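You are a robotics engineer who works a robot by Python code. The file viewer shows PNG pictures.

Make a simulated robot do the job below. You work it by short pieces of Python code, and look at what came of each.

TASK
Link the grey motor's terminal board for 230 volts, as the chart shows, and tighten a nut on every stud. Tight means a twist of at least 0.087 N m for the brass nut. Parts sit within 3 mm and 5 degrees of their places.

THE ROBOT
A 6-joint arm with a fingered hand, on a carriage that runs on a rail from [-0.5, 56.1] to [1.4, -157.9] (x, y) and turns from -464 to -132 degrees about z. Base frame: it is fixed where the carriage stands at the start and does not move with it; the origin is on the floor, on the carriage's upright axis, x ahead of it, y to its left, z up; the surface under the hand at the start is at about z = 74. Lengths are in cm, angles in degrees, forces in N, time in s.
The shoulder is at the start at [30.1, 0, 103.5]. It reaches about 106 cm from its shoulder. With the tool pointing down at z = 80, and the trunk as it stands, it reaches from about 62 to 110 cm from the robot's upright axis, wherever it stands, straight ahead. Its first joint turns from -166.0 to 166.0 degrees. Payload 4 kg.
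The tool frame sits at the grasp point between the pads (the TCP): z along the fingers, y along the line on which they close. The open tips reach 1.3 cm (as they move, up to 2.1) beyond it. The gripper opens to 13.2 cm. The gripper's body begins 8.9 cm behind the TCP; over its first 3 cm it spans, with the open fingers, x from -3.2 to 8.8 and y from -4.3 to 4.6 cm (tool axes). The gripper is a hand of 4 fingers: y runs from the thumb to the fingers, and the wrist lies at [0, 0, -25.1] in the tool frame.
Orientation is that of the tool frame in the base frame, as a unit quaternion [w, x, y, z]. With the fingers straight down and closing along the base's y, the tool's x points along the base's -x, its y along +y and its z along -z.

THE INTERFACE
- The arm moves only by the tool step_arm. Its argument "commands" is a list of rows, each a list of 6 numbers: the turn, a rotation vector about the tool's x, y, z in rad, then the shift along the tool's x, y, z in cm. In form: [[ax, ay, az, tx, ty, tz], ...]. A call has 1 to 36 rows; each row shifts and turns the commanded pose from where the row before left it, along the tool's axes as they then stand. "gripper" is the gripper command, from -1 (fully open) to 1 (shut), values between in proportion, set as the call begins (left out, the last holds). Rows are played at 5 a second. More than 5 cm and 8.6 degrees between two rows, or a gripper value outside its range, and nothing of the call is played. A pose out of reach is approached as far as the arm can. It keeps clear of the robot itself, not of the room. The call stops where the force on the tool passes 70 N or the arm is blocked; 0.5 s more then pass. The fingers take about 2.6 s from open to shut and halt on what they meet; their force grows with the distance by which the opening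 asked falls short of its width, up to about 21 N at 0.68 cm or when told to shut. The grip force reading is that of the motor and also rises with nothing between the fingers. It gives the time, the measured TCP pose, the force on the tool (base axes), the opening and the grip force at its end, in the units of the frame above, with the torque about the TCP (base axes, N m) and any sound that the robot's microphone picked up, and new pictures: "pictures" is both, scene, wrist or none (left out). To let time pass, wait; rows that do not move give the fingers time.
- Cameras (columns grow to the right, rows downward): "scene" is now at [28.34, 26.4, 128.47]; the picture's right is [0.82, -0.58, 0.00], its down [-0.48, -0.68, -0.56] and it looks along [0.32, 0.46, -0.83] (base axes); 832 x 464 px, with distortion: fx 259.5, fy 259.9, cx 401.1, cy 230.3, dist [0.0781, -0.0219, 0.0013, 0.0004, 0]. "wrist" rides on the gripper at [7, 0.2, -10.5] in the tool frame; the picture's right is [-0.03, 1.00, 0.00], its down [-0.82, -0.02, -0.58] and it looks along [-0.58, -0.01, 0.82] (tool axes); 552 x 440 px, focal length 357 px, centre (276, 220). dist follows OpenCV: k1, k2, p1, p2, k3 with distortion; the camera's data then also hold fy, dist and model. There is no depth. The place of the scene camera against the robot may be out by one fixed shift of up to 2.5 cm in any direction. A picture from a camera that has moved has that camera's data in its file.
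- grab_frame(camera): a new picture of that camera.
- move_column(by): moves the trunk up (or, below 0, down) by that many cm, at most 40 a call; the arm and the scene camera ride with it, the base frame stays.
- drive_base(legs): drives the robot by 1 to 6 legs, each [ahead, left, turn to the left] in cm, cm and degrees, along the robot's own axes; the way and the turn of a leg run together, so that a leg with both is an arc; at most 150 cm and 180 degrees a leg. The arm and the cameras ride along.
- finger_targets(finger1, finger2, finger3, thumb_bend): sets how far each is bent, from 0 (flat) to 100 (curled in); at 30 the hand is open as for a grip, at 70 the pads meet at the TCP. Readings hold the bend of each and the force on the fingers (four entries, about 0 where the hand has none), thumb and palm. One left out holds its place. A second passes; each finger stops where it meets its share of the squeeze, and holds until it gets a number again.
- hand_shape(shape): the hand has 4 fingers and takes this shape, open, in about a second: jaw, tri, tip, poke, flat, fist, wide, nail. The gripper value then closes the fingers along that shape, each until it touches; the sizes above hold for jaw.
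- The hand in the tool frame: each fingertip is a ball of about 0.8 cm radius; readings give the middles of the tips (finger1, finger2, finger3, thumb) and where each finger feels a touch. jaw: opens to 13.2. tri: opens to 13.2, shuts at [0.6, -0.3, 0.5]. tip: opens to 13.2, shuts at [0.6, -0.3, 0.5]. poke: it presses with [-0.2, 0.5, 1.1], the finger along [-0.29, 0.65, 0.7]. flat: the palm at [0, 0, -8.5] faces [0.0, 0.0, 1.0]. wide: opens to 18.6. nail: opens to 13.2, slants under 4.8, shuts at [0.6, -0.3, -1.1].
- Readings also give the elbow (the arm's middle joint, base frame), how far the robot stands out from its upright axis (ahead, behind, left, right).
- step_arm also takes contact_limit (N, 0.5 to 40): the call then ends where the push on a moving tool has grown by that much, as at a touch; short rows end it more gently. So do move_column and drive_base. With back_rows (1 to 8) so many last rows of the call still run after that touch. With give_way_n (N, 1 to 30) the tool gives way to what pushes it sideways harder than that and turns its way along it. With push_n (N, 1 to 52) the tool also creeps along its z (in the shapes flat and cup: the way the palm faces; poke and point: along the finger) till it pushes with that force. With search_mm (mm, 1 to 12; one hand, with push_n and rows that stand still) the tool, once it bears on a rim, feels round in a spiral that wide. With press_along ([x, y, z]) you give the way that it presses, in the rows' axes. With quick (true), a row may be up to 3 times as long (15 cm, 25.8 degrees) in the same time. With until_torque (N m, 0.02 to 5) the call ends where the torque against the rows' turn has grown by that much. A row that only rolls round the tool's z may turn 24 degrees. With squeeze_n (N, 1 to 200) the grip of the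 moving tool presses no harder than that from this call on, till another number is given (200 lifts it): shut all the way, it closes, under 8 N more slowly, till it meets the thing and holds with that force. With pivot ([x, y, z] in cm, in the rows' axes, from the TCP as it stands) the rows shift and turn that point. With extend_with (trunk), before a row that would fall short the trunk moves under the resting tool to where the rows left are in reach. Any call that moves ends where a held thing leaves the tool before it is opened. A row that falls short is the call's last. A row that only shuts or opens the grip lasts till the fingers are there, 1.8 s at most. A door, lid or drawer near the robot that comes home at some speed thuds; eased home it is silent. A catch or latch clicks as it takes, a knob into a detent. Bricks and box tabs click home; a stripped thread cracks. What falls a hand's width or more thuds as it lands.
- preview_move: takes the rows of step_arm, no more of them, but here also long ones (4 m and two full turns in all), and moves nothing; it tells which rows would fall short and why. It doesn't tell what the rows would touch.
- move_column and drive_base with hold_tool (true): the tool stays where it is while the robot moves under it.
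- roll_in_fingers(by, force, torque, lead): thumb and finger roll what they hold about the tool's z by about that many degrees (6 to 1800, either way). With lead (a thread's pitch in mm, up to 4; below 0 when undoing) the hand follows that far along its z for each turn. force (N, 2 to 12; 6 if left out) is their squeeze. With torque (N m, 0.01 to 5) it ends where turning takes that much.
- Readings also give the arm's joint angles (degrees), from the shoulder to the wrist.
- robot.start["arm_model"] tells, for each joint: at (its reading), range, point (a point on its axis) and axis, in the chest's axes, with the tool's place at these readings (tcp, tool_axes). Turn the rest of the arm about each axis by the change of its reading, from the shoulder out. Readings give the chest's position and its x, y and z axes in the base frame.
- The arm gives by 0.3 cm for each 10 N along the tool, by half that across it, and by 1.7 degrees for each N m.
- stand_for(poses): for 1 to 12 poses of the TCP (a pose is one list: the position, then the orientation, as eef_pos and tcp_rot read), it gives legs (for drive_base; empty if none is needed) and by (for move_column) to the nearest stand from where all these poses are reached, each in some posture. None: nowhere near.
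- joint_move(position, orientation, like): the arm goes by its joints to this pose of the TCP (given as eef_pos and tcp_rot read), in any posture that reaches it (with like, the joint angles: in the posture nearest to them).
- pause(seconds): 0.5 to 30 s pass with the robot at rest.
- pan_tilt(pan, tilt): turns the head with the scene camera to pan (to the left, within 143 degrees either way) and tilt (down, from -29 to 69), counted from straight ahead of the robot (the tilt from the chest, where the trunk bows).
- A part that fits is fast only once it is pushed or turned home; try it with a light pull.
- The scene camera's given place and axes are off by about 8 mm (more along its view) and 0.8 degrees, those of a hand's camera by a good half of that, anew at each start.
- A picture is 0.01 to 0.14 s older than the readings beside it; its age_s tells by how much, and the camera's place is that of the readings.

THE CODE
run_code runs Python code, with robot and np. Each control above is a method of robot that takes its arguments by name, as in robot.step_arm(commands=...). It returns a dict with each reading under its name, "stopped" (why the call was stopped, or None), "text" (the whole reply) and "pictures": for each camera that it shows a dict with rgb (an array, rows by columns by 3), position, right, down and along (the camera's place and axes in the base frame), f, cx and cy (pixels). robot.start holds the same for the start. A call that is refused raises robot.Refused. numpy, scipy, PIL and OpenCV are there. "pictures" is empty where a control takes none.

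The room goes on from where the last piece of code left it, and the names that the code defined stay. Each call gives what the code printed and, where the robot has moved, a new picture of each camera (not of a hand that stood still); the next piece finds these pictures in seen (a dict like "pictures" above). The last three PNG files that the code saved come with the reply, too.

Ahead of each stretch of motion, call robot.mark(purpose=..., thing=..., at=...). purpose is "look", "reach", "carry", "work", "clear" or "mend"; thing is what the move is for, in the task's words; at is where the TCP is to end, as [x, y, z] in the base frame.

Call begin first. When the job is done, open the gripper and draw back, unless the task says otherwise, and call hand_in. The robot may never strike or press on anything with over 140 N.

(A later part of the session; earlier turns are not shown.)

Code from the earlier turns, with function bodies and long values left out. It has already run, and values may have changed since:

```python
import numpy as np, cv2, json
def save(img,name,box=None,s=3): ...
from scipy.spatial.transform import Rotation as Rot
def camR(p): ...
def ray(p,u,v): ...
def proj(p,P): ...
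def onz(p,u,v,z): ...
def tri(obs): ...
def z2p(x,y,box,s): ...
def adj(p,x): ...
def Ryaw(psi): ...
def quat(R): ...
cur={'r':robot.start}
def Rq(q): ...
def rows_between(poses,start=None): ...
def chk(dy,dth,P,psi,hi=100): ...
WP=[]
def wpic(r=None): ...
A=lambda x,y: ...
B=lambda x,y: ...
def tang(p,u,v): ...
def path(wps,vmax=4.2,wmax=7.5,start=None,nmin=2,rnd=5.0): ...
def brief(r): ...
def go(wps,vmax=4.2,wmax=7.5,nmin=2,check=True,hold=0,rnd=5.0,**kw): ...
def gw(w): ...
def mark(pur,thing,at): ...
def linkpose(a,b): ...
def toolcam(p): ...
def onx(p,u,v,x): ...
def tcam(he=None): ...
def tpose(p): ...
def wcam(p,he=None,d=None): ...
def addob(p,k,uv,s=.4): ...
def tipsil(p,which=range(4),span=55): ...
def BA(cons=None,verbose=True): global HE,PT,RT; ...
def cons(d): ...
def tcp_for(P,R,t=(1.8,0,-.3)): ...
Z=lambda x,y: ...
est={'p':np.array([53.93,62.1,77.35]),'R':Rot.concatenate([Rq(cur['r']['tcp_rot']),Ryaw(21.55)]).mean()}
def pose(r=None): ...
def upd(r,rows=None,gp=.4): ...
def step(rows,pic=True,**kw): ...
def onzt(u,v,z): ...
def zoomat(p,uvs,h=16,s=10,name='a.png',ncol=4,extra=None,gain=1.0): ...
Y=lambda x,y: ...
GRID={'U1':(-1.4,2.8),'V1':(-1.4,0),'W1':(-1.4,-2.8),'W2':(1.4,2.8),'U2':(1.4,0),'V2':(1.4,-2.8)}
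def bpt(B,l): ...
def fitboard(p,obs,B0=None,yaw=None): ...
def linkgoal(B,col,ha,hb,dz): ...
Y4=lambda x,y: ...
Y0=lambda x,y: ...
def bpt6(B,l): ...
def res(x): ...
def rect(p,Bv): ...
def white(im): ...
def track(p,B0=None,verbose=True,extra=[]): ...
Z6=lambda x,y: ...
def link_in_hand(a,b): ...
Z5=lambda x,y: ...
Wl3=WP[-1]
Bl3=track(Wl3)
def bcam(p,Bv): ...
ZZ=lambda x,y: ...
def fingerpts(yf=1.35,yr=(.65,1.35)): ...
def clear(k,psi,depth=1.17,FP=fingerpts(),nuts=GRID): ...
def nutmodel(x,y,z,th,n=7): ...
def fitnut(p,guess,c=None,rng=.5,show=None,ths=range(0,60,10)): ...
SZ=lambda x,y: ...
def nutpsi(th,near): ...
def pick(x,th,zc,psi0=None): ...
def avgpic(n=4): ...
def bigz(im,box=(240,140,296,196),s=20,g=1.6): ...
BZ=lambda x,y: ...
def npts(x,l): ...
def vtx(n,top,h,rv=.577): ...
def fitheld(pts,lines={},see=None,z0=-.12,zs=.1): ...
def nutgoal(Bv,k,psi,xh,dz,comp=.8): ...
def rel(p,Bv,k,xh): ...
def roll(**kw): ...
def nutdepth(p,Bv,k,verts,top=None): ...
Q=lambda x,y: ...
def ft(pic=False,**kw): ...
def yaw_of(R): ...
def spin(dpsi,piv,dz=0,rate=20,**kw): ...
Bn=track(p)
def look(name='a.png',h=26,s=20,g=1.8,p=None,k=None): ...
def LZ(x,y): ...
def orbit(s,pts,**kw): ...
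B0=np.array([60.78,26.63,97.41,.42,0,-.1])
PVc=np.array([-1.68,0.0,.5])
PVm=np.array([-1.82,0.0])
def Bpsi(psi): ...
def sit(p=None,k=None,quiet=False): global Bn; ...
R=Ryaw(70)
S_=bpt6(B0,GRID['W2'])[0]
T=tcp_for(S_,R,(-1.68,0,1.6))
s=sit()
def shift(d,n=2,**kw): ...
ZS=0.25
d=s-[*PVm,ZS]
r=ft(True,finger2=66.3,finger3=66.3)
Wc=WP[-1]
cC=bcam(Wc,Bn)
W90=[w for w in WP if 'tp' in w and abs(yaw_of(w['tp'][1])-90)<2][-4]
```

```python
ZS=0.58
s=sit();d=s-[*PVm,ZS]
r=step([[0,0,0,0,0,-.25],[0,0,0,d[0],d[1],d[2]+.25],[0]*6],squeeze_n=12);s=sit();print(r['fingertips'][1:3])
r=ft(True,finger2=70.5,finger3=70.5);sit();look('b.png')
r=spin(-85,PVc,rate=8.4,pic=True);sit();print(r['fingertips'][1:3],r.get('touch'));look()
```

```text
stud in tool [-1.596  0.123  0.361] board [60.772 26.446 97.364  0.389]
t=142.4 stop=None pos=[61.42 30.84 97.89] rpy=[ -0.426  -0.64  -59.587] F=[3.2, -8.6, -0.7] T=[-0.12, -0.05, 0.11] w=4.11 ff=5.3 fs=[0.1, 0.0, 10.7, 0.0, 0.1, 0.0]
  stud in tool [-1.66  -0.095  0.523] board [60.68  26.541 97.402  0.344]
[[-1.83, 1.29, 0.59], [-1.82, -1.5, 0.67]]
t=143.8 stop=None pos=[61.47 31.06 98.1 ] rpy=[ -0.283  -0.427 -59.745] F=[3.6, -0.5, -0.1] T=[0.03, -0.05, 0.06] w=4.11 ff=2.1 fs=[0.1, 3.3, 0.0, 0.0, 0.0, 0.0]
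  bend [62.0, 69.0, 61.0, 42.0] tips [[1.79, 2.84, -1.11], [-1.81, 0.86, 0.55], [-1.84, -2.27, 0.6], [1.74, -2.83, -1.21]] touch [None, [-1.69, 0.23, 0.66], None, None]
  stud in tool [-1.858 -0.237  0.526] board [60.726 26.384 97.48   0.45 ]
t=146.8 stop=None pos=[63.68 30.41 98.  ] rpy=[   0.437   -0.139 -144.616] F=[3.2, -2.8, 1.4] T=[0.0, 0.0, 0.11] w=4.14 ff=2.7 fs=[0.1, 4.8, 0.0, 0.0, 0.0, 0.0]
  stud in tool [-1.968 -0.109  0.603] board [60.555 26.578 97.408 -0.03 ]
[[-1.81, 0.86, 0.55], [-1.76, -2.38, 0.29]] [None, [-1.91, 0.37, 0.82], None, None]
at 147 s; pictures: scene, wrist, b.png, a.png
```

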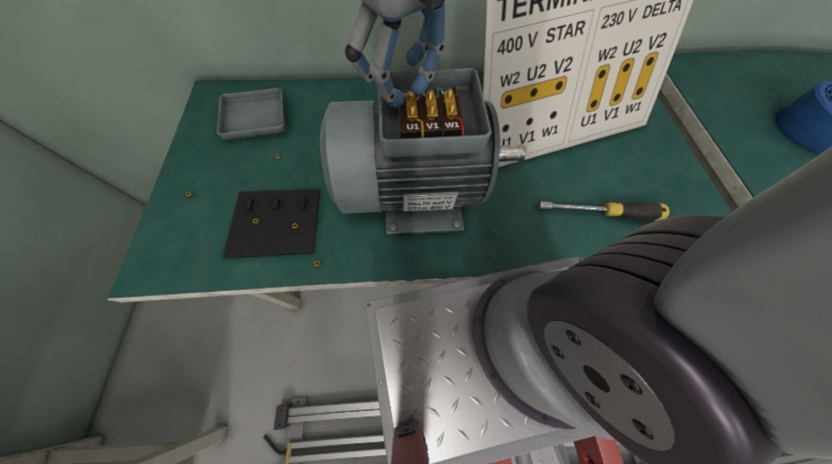

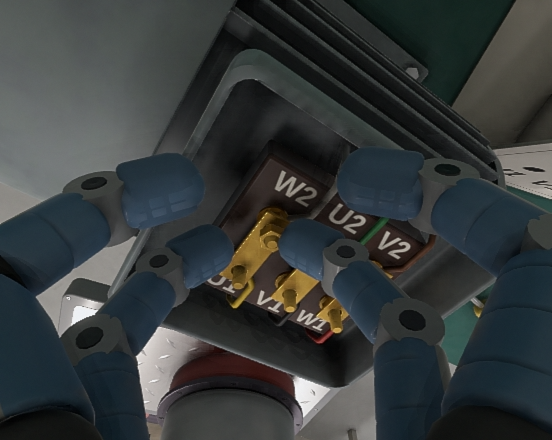

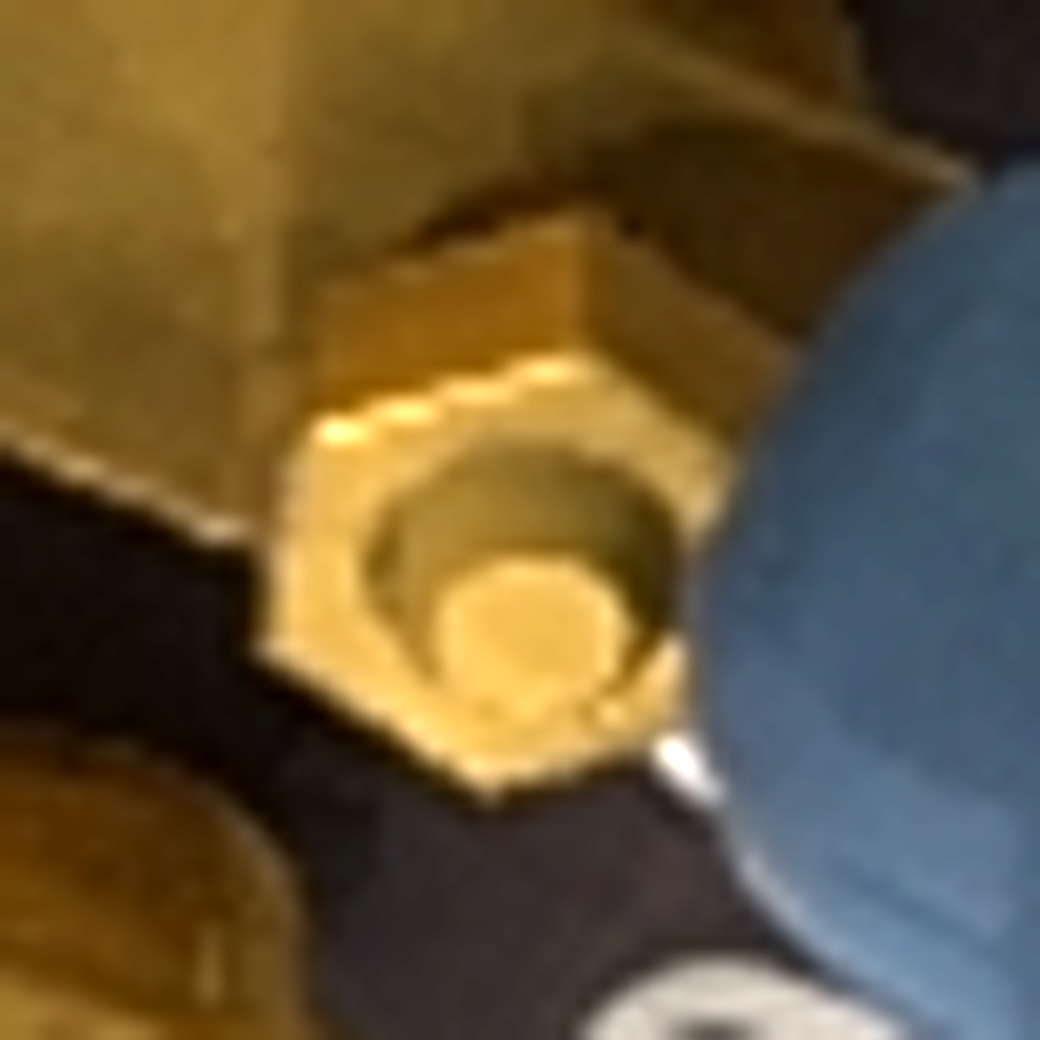

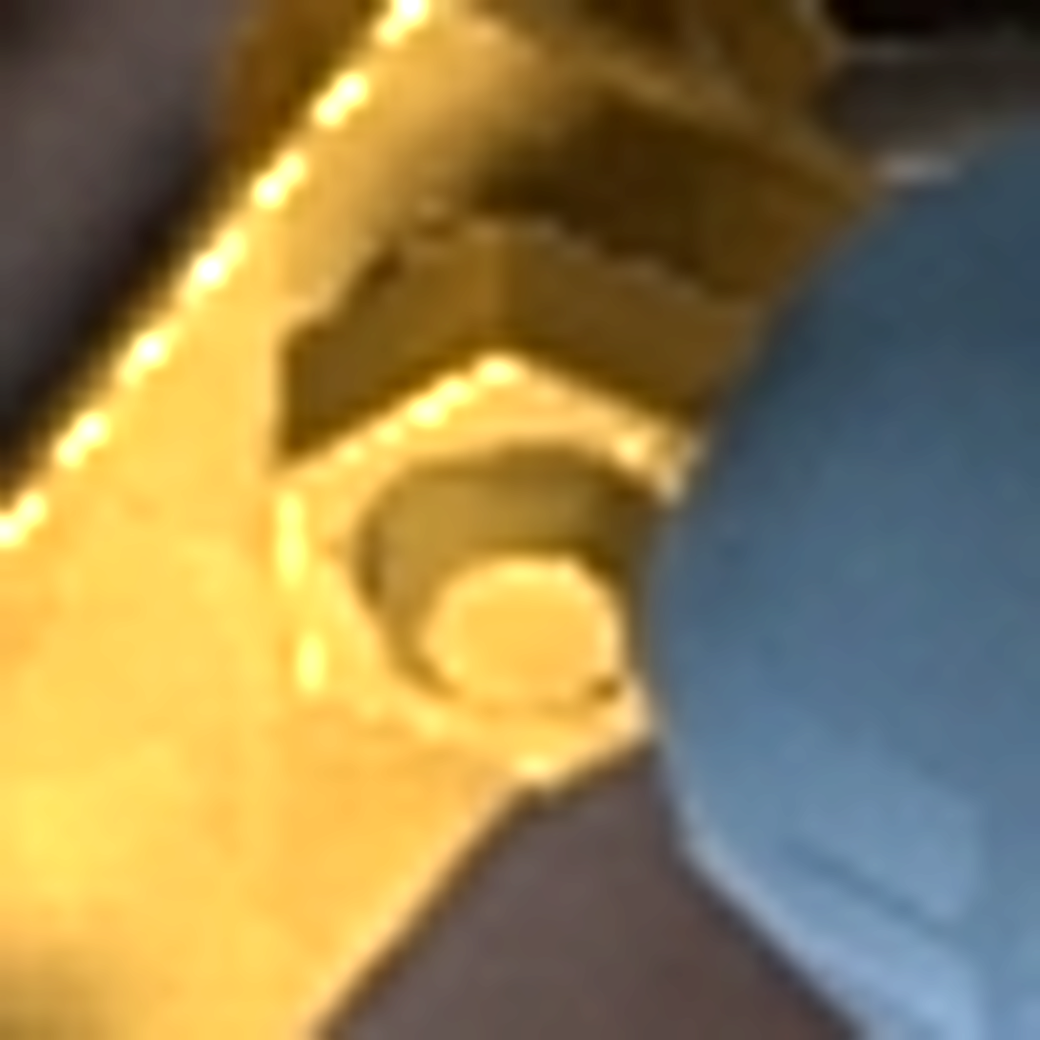

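```python
NAIL=np.array([1.8,-.08,-.26]);BIAS=np.array([.14,0,0])
def handpts(yf):
    P=[];Rr=[]
    for x,y in((1.8,yf),(-1.83,.65 if yf<1.1 else yf)):
        for s in(1,-1):
            a=np.array([x,s*y,-1.11]);b=np.array([x,s*(y+2.0),-1.84]);c=np.array([x,s*(y*.7+4.0),-4.7])
            P+=[a+(b-a)*t for t in np.linspace(0,1,14)]+[b+(c-b)*t for t in np.linspace(0,1,8)];Rr+=[.8]*14+[.85]*8
            if x<0:P+=[np.array([x+dx,s*(y-.45),-.33]) for dx in(-.42,0,.42)];Rr+=[.07]*3
    return np.array(P),np.array(Rr)
HP={0:handpts(1.03),1:handpts(1.38)}
OUT={'W2':45,'U2':0,'V2':-45,'U1':135,'V1':180,'W1':-135}
def Rwork(k,psi,tau=0,lam=0):
    a=np.radians(OUT[k]);ax=np.array([-np.sin(a),np.cos(a),0])
    return Rot.from_rotvec(ax*np.radians(lam))*Ryaw(psi)*Rot.from_euler('y',-tau,degrees=True)
def clear(k,psi,D,tau=0,lam=0,op=0,nuts=()):
    P,Rr=HP[op];P=Rwork(k,psi,tau,lam).apply(P-[1.8,0,-.26])+[*GRID[k],-D];m=9
    for j,g in GRID.items():
        if j==k:continue
        dh=np.hypot(P[:,0]-g[0],P[:,1]-g[1])
        prof=[(.19,0),(.245,-.085),(.3,-.17)]+([(.58,-.52)] if j in nuts else [])
        for rr,zz in prof:m=min(m,(np.hypot(np.maximum(dh-rr,0),np.maximum(P[:,2]-zz,0))-Rr).min())
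    dr=np.minimum(np.abs(np.abs(P[:,0])-6.7),np.abs(np.abs(P[:,1])-7.6))
    return min(m,(np.hypot(np.maximum(dr-.2,0),np.maximum(P[:,2]+.94,0))-Rr).min())
def windows(k,D,tau,lam,op=0,m=0.0,nuts=GRID):
    ps=np.arange(-234,97,2);ok=np.array([clear(k,p,D,tau,lam,op,nuts)>m for p in ps]);w=[];i=0
    while i<len(ps):
        if ok[i]:
            j=i
            while j+1<len(ps) and ok[j+1]:j+=1
            w.append((int(ps[j]),int(ps[i])));i=j
        i+=1
    return w
for k in('W2','U2'):
  for D,tau,lam in[(.45,0,0),(.5,9,0),(.6,9,3),(.7,9,6),(.8,9,9),(.8,12,9),(.65,9,0),(.75,9,0),(.85,9,0),(.85,0,0)]:
    print(k,D,tau,lam,windows(k,D,tau,lam))
```

```text
W2 0.45 0 0 [(-166, -234), (96, -104)]
W2 0.5 9 0 [(96, -234)]
W2 0.6 9 3 [(96, -234)]
W2 0.7 9 6 [(96, -234)]
W2 0.8 9 9 [(96, -234)]
W2 0.8 12 9 [(96, -234)]
W2 0.65 9 0 [(-196, -234), (-148, -174), (-142, -144), (-126, -128), (-96, -122), (-6, -74), (74, 16), (96, 96)]
W2 0.75 9 0 [(-200, -234), (-154, -170), (-100, -116), (-10, -70), (70, 20)]
W2 0.85 9 0 [(-202, -234), (-160, -164), (-106, -110), (-12, -68), (68, 22)]
W2 0.85 0 0 [(-206, -234), (-16, -64), (74, 16)]
U2 0.45 0 0 [(-166, -194), (96, -104)]
U2 0.5 9 0 [(96, -234)]
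U2 0.6 9 3 [(-194, -234), (-12, -166), (96, 12)]
U2 0.7 9 6 [(-200, -234), (-18, -160), (96, 18)]
U2 0.8 9 9 [(-202, -234), (-98, -158), (-90, -94), (-18, -86), (86, 18), (94, 90)]
U2 0.8 12 9 [(-204, -234), (-20, -156), (96, 20)]
U2 0.65 9 0 [(-232, -234), (-216, -218), (-196, -212), (-148, -164), (-142, -144), (-126, -128), (-96, -122), (-16, -74), (74, 16), (96, 96)]
U2 0.75 9 0 [(-200, -206), (-154, -160), (-100, -116), (-20, -70), (70, 20)]
U2 0.85 9 0 [(-106, -110), (-22, -68), (68, 22)]
U2 0.85 0 0 [(-16, -64), (64, 16)]
at 147 s; pictures: none, as the robot has not moved
```

```python
def studbase(p=None,quiet=False):
    p=p or WP[-1];s=sit(p,quiet=quiet);t,R=p['tp'];return t+R.apply(s+BIAS)
def wpose(Sb,psi,D,tau,lam):
    R=Rwork(cur['stud'],psi,tau,lam);return (Sb-[0,0,D]-R.apply(NAIL+BIAS),R)
def ease(n):
    w=np.minimum(1,np.minimum(np.arange(n)+1,n-np.arange(n))/2.0);return np.cumsum(w)/w.sum()
def nrows(span,rate):
    n=2
    while np.diff(np.r_[0,ease(n)]).max()*abs(span)>rate:n+=1
    return n
def play(poses,pre=0,post=0,**kw):
    rows=[[0]*6]*pre+rows_between(poses)+[[0]*6]*post
    r=step(rows,**kw)
    if r['stopped'] is not None: est['R']=Rq(r['tcp_rot']); 
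    if kw.get('pic',True):WP[-1]['tp']=pose()
    return r
p,R=pose();Sb=bpt6(B0,GRID['W2'])[0]
mark('mend','nut',wpose(Sb,95,.47,9,0)[0])
r=step([[0,0,0,0,.3,-.1],[0,0,0,0,.1,-.6],[0,0,0,0,0,-.6]],pic=False)
p,R=pose();s0=R.inv().apply(Sb-p);poses=[];n=nrows(240,20)
for u in ease(n):
    Rr=Rwork('W2',-144.6+239.6*u,9*u,0);sp=s0+(np.array([1.94,-.08,.6])-s0)*np.array([u,u,max(0,2*u-1)])
    poses.append((Sb-Rr.apply(sp),Rr))
print(robot.preview_move(commands=rows_between(poses))['text'])
r=play(poses,post=1,quick=True,gripper=gw(1.2),squeeze_n=8);print(r['fingertips'],r['joint angles']);Sb=studbase();print(Sb);look()
```

```text
t=148.0 stop=None pos=[63.8  30.14 99.35] rpy=[   0.328   -0.104 -144.834] F=[1.1, 0.6, 0.9] T=[-0.03, -0.02, 0.02] w=4.14 ff=0.1 fs=[0.1, 0.1, 0.1, 0.1, 0.1, 0.0]
every row is in reach
fingertips at the last pose, as now bent (base frame): [[59.2, 29.0, 99.1], [61.6, 33.0, 98.3], [64.1, 33.2, 98.3], [64.8, 29.5, 99.1]]
t=151.1 stop=None pos=[61.93 31.37 98.4 ] rpy=[-0.005 -9.338 95.043] F=[-0.9, 0.6, 0.2] T=[-0.02, 0.01, -0.01] w=1.17 ff=0.1 fs=[0.0, 0.1, 0.0, 0.1, 0.1, 0.1]
[[1.79, 1.4, -1.17], [-1.84, 1.43, -1.09], [-1.82, -1.41, -1.06], [1.8, -1.49, -1.17]] [-11.7, 1.2, 0.0, 131.7, 12.7, 45.2, -172.1]
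  stud in tool [ 1.848 -0.094  0.641] board [60.787 26.779 97.437  0.373]
[62.181 29.45  97.399]
at 151 s; pictures: scene, wrist, a.png
```

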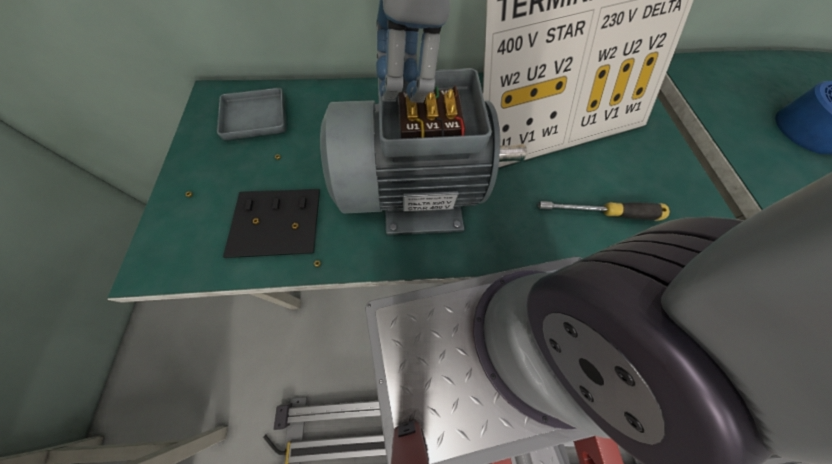

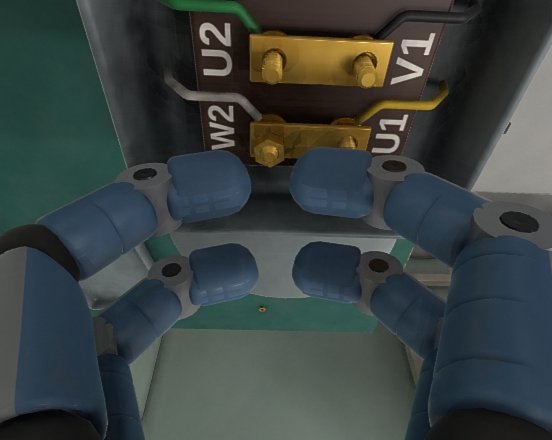

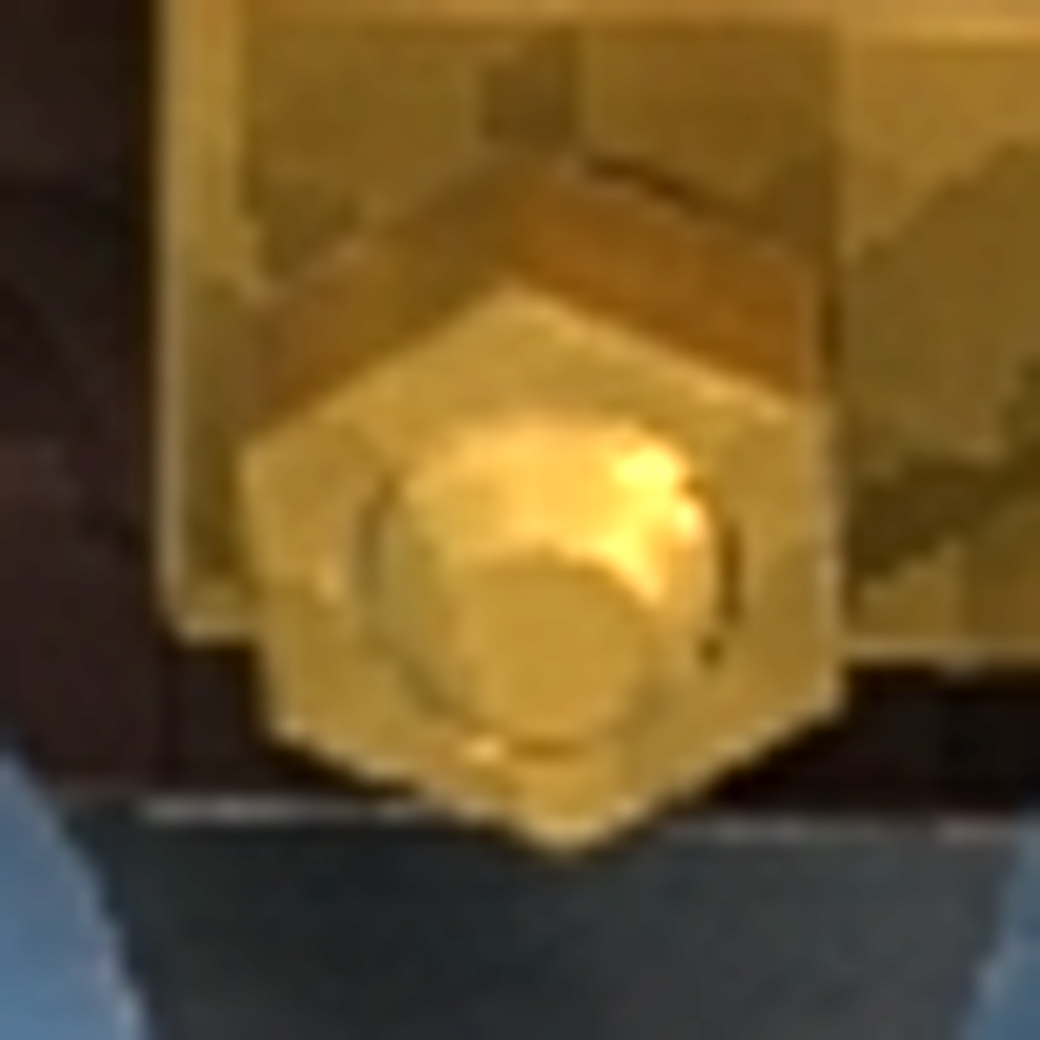

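```python
nutdepth(WP[-1],Bn,'W2',[LZ(510,283),LZ(830,402),LZ(843,705),LZ(567,858),LZ(268,735),LZ(238,455)],LZ(548,652))
TAU=9
def arc(Sb,a,b,rate,lift=0):
    """a,b=(psi,D,lam)"""
    n=nrows(b[0]-a[0],rate);out=[]
    for i,u in enumerate(ease(n)):
        q=np.array(a)+(np.array(b)-a)*u;h=lift*min(1,(i+1)/1.0,(n-1-i)/2.0) if lift else 0
        out.append(wpose(Sb,q[0],q[1]-h,TAU,q[2]))
    return out
def info(r):
    t,R=pose();F=np.array(r['wrist_force']);arm=R.apply(NAIL+BIAS)/100
    tz=r['wrist_torque'][2]-np.cross(arm,F)[2]
    print('   tips',r['fingertips'][0],r['fingertips'][3],'touch',r.get('touch'),'twist %.3f'%tz);return tz
mark('work','nut',wpose(Sb,-210,.58,TAU,2.4)[0])
r=play([wpose(Sb,93,-.2,TAU,0),wpose(Sb,91,.25,TAU,0),wpose(Sb,90,.5,TAU,0)],pic=False,contact_limit=5)
r=step([[0]*6]*2,gripper=1,squeeze_n=8);info(r);sit()
ps=arc(Sb,(90,.5,0),(-210,.58,2.4),15)
print(robot.preview_move(commands=rows_between(ps))['text'].split('\n')[0])
r=play(ps,quick=True);info(r);sit();print(r['joint angles']);look()
```

```text
nut top z -0.225 flat normal 6.8 rms 0.3 off [0.635 1.126]
t=152.6 stop=stopped in row 3: the force on the tool changed by as much as was asked; the commanded pose now lies on the row's line, as far along as the tool got pos=[62.04 31.23 97.18] rpy=[ 0.263 -8.923 90.792] F=[0.8, 0.1, 0.9] T=[-0.01, 0.07, -0.02] w=1.19 ff=0.1 fs=[1.4, 0.1, 0.0, 0.0, 0.0, 0.0]
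t=153.9 stop=None pos=[62.02 31.21 97.17] rpy=[ 0.263 -8.923 90.792] F=[0.1, 0.2, 1.9] T=[-0.05, 0.02, 0.0] w=0.18 ff=7.5 fs=[7.9, 0.1, 0.1, 0.0, 7.1, 0.0]
   tips [1.84, 0.87, -1.0] [1.72, -1.11, -1.09] touch [[1.69, 0.72, -0.29], None, None, [2.05, -0.64, -0.31]] twist -0.002
  stud in tool [ 1.609 -0.133 -0.582] board [60.816 26.731 97.507  0.522]
every row is in reach
t=158.7 stop=None pos=[60.51 30.33 97.02] rpy=[  2.222  -9.03  149.577] F=[-0.3, -2.8, 5.7] T=[-0.03, -0.05, -0.04] w=0.09 ff=7.9 fs=[11.2, 0.1, 0.1, 0.0, 9.1, 0.1]
   tips [1.78, 0.94, -0.99] [1.8, -1.01, -1.1] touch [[1.97, 0.53, -0.23], None, None, [1.88, -0.43, -0.39]] twist 0.011
  stud in tool [ 1.647 -0.002 -0.663] board [60.599 26.689 97.322  0.328]
[-13.3, 5.8, 0.0, 128.6, 7.6, 53.0, 138.7]
at 159 s; pictures: scene, wrist, a.png
```

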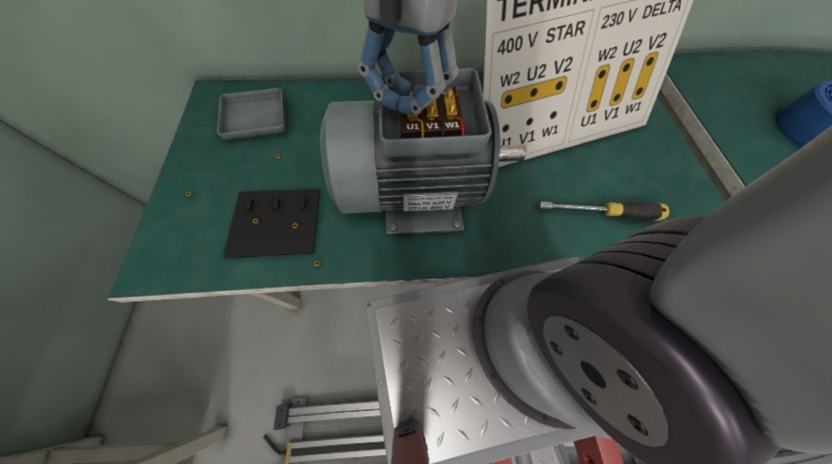

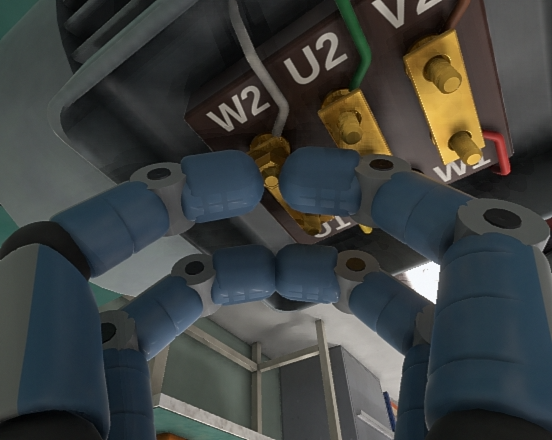

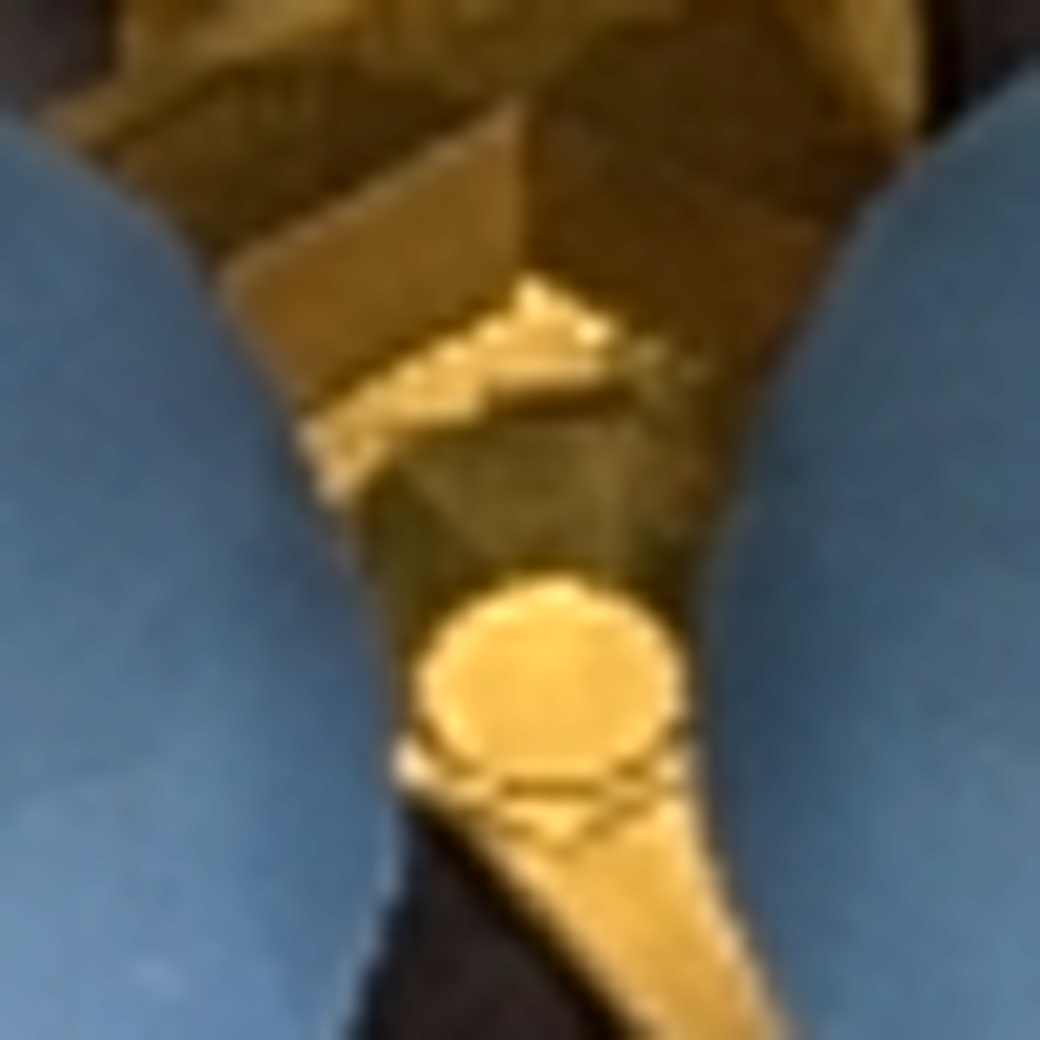

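```python
def back(Sb,a,b,rate=20,opening=1.15):
    # open in place for a row, rise, swing back, come down again
    ps=[wpose(Sb,a[0],a[1],TAU,a[2]),wpose(Sb,a[0],a[1]-.15,TAU,a[2])]+arc(Sb,a,b,rate,lift=.35)
    return play(ps,pre=1,quick=True,gripper=gw(opening))
Sb=np.mean([Sb,bpt6(B0,GRID['W2'])[0]],0)
r=back(Sb,(-210,.58,2.4),(75,.58,2.6));info(r);Sb2=studbase();print(Sb2,r['joint angles']);look()
```

```text
t=164.7 stop=None pos=[62.42 31.58 96.74] rpy=[ 1.343 -6.938 74.692] F=[1.5, 3.3, 1.2] T=[-0.06, 0.04, -0.12] w=1.12 ff=0.1 fs=[2.9, 0.0, 0.1, 0.1, 0.0, 0.0]
   tips [1.75, 1.31, -1.13] [1.82, -1.28, -1.08] touch [[2.42, 2.46, -1.0], None, None, None] twist -0.134
  stud in tool [ 1.829 -0.168 -1.009] board [60.835 26.714 97.559  0.627]
[62.168 29.395 97.539] [-13.4, 3.3, 0.0, 132.2, 9.5, 41.7, -148.3]
at 165 s; pictures: scene, wrist, a.png
```

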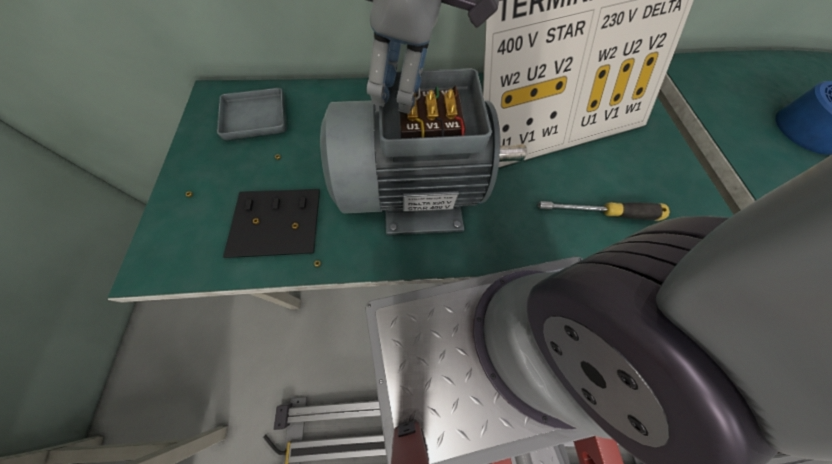

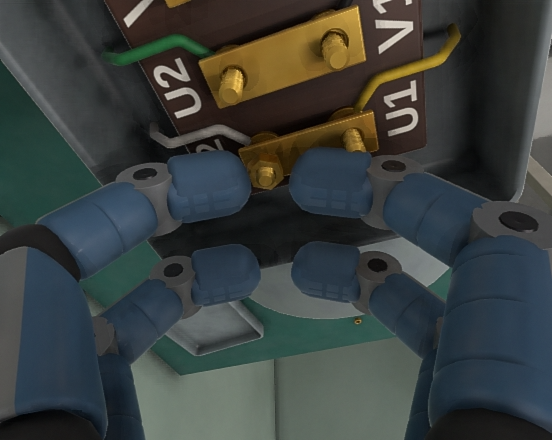

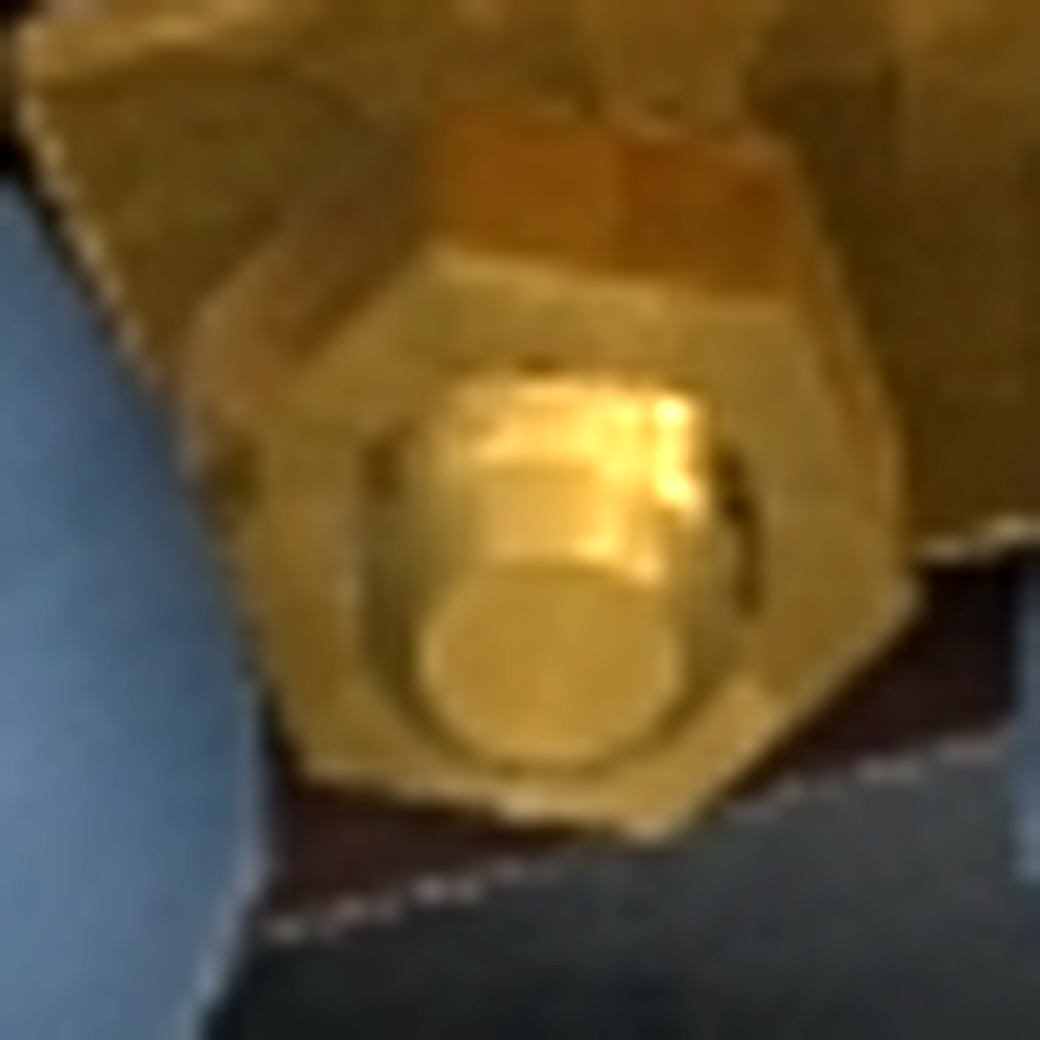

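```python
nutdepth(WP[-1],Bn,'W2',[LZ(435,250),LZ(795,305),LZ(918,595),LZ(660,835),LZ(305,775)],LZ(550,660))
for psi in(80,75,70,65,60):print(psi,[round(clear('W2',psi,D,9,l,1),2) for D,l in((.66,5),(.75,8),(.82,9))])
```

```text
nut top z -0.305 flat normal 0.0 rms 0.35 off [0.218 0.832]
80 [np.float64(-0.02), np.float64(-0.0), np.float64(-0.03)]
75 [np.float64(0.05), np.float64(0.08), np.float64(0.06)]
70 [np.float64(0.17), np.float64(0.2), np.float64(0.19)]
65 [np.float64(0.31), np.float64(0.34), np.float64(0.33)]
60 [np.float64(0.46), np.float64(0.48), np.float64(0.47)]
at 165 s; pictures: none, as the robot has not moved
```

```python
def upd(r,rows=None,gp=.4):
    p,R=est['p'],est['R'];pm,Rm=pose(r);cur['r']=r
    if r['stopped'] is not None and rows is not None: est['p'],est['R']=pm,Rm;return
    for w in rows or []: p=p+R.apply(w[3:]);R=R*Rot.from_rotvec(w[:3])
    if not cur.get('freeze'):
        e=pm-p;p=pm.copy() if np.linalg.norm(e)>.35 else p+gp*e
        dr=(R.inv()*Rm).as_rotvec();R=Rm if np.linalg.norm(dr)>np.radians(1.2) else R*Rot.from_rotvec(.2*dr)
    est['p'],est['R']=p,R
cur['freeze']=True
def drive(Sb,a,b,rate=15,sq=8,**kw):
    p0=wpose(Sb,a[0],a[1],TAU,a[2])
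    ps=[p0,p0,p0]+arc(Sb,a,b,rate)
    r=play(ps,quick=True,gripper=1,squeeze_n=sq,**kw);info(r);return r
Sb=Sb2
r=drive(Sb,(70,.64,4),(-230,.72,6.5));sit();look('b.png')
if r['stopped'] is None:
    r=back(Sb,(-230,.72,6.5),(70,.72,6.5));info(r);Sb2=studbase();print(Sb2-Sb);look()
```

```text
t=170.2 stop=None pos=[60.9  30.79 96.8 ] rpy=[  6.474  -8.357 128.352] F=[1.2, -3.0, 4.1] T=[-0.04, -0.04, -0.04] w=0.2 ff=8.2 fs=[9.3, 0.0, 0.1, 0.0, 7.9, 0.0]
   tips [1.81, 1.0, -0.94] [1.75, -1.18, -1.1] touch [[1.82, 0.39, -0.46], None, None, [1.79, -0.52, -0.47]] twist -0.018
  stud in tool [ 1.529 -0.032 -0.817] board [60.615 26.839 97.448  0.806]
t=176.3 stop=None pos=[62.68 31.1  96.56] rpy=[ 2.742 -2.885 69.633] F=[-0.1, -0.7, -0.5] T=[0.01, 0.01, -0.01] w=1.2 ff=0.0 fs=[0.1, 0.0, 0.0, 0.2, 0.1, 0.0]
   tips [1.78, 1.44, -1.06] [1.82, -1.34, -1.03] touch None twist -0.012
  stud in tool [ 1.658 -0.043 -0.936] board [60.874 26.813 97.516  0.525]
[ 0.032  0.1   -0.037]
at 176 s; pictures: scene, wrist, b.png, a.png
```

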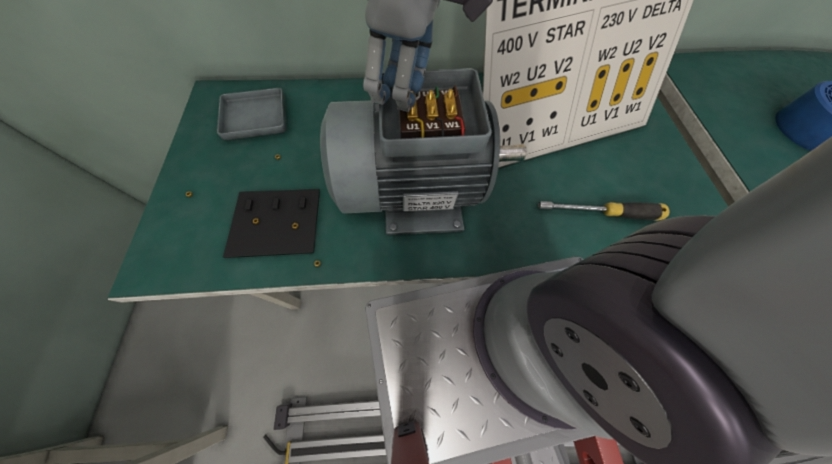

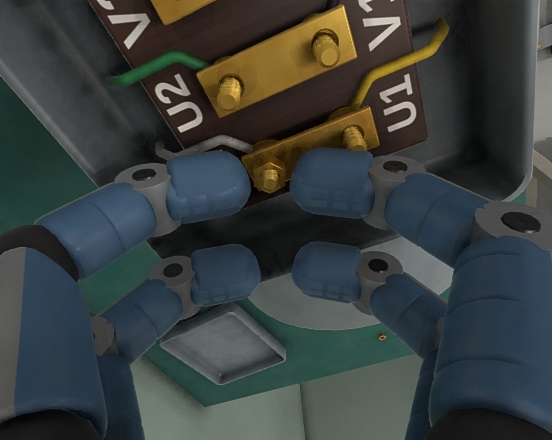

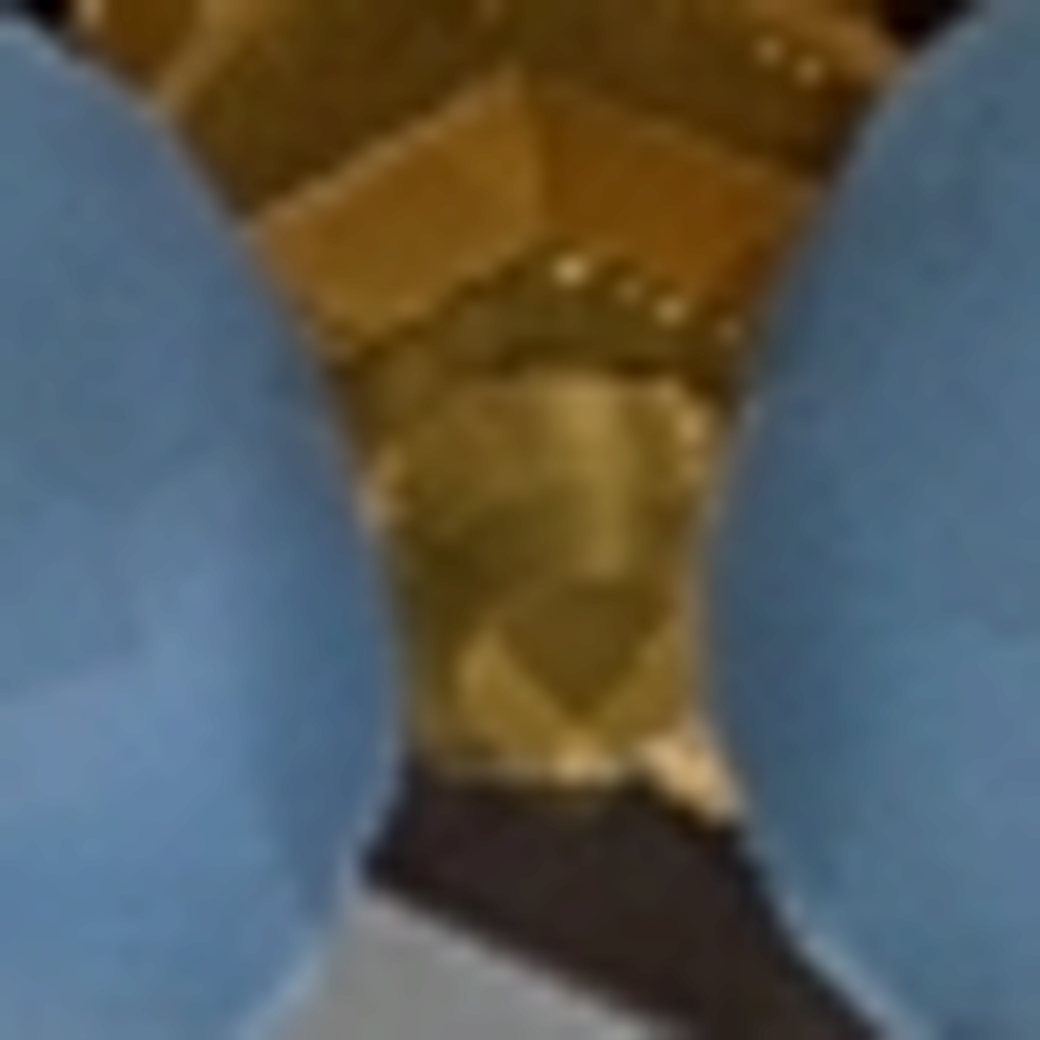

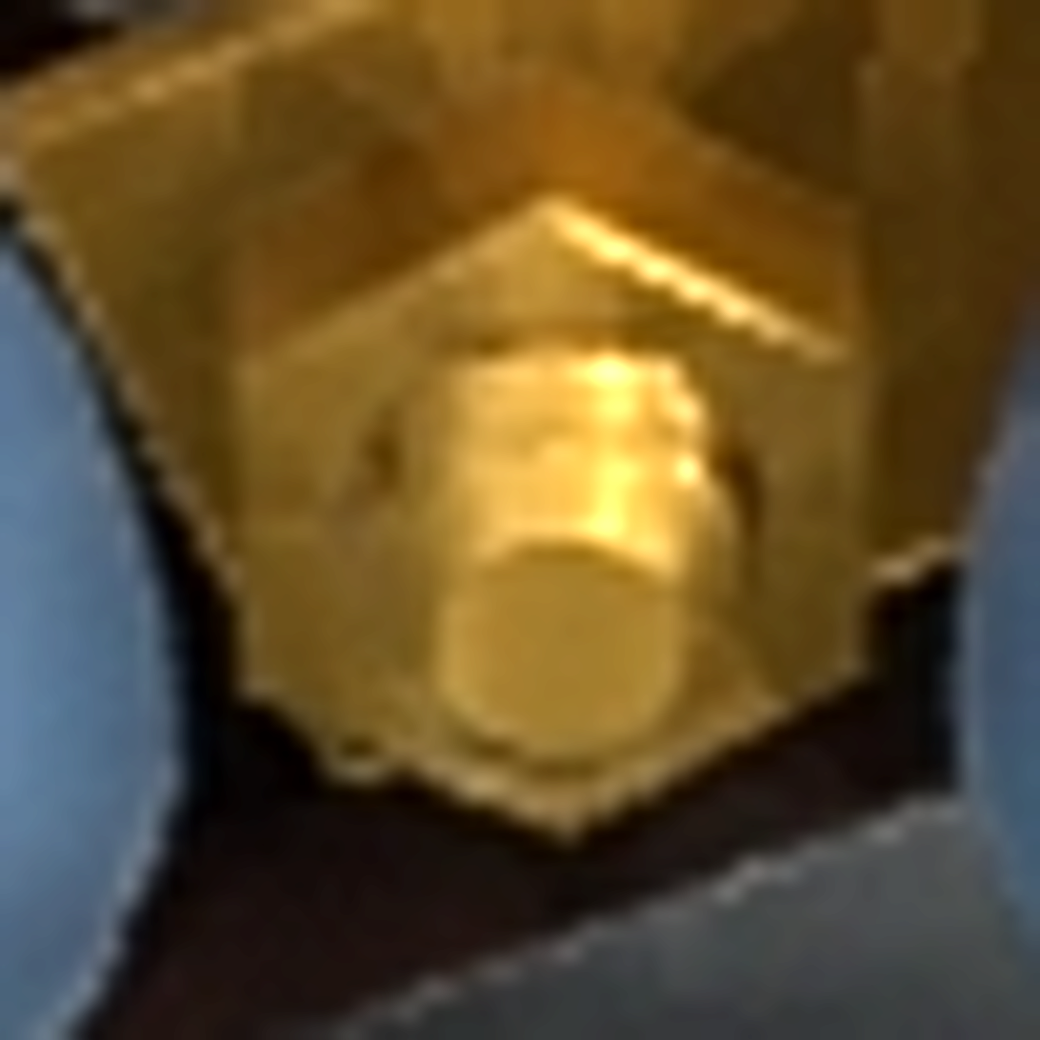

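```python
nutdepth(WP[-1],Bn,'W2',[LZ(548,205),LZ(868,362),LZ(865,670),LZ(567,838),LZ(243,692),LZ(232,372)],LZ(563,645))
Sb=Sb2+[-.03,0,0]
r=drive(Sb,(70,.73,6.5),(-230,.80,8.5));sit();look('b.png')
if r['stopped'] is None:
    r=back(Sb,(-230,.80,8.5),(70,.80,8.5));info(r);Sb2=studbase();print(Sb2-Sb);look()
```

```text
nut top z -0.347 flat normal 37.7 rms 0.22 off [0.491 0.471]
t=181.9 stop=None pos=[60.87 30.77 96.63] rpy=[  8.687  -8.18  128.307] F=[0.0, -3.1, 3.5] T=[-0.05, -0.06, -0.04] w=0.28 ff=7.8 fs=[9.4, 0.0, 0.0, 0.0, 6.4, 0.0]
   tips [1.87, 0.99, -1.12] [1.85, -1.04, -1.23] touch [[1.77, 0.43, -0.4], None, None, [1.87, -0.45, -0.37]] twist 0.001
  stud in tool [ 1.605  0.03  -0.906] board [60.63  26.864 97.396  0.395]
t=187.7 stop=None pos=[62.74 31.38 96.37] rpy=[ 3.724 -1.468 69.495] F=[-0.2, -1.0, -0.6] T=[-0.02, -0.05, 0.02] w=1.12 ff=0.0 fs=[0.0, 0.0, 0.0, 0.0, 0.1, 0.1]
   tips [1.76, 1.32, -0.93] [1.8, -1.42, -1.08] touch None twist 0.018
  stud in tool [ 1.85  -0.09  -1.084] board [60.886 26.724 97.537  0.71 ]
[ 0.033 -0.086  0.021]
at 188 s; pictures: scene, wrist, b.png, a.png
```

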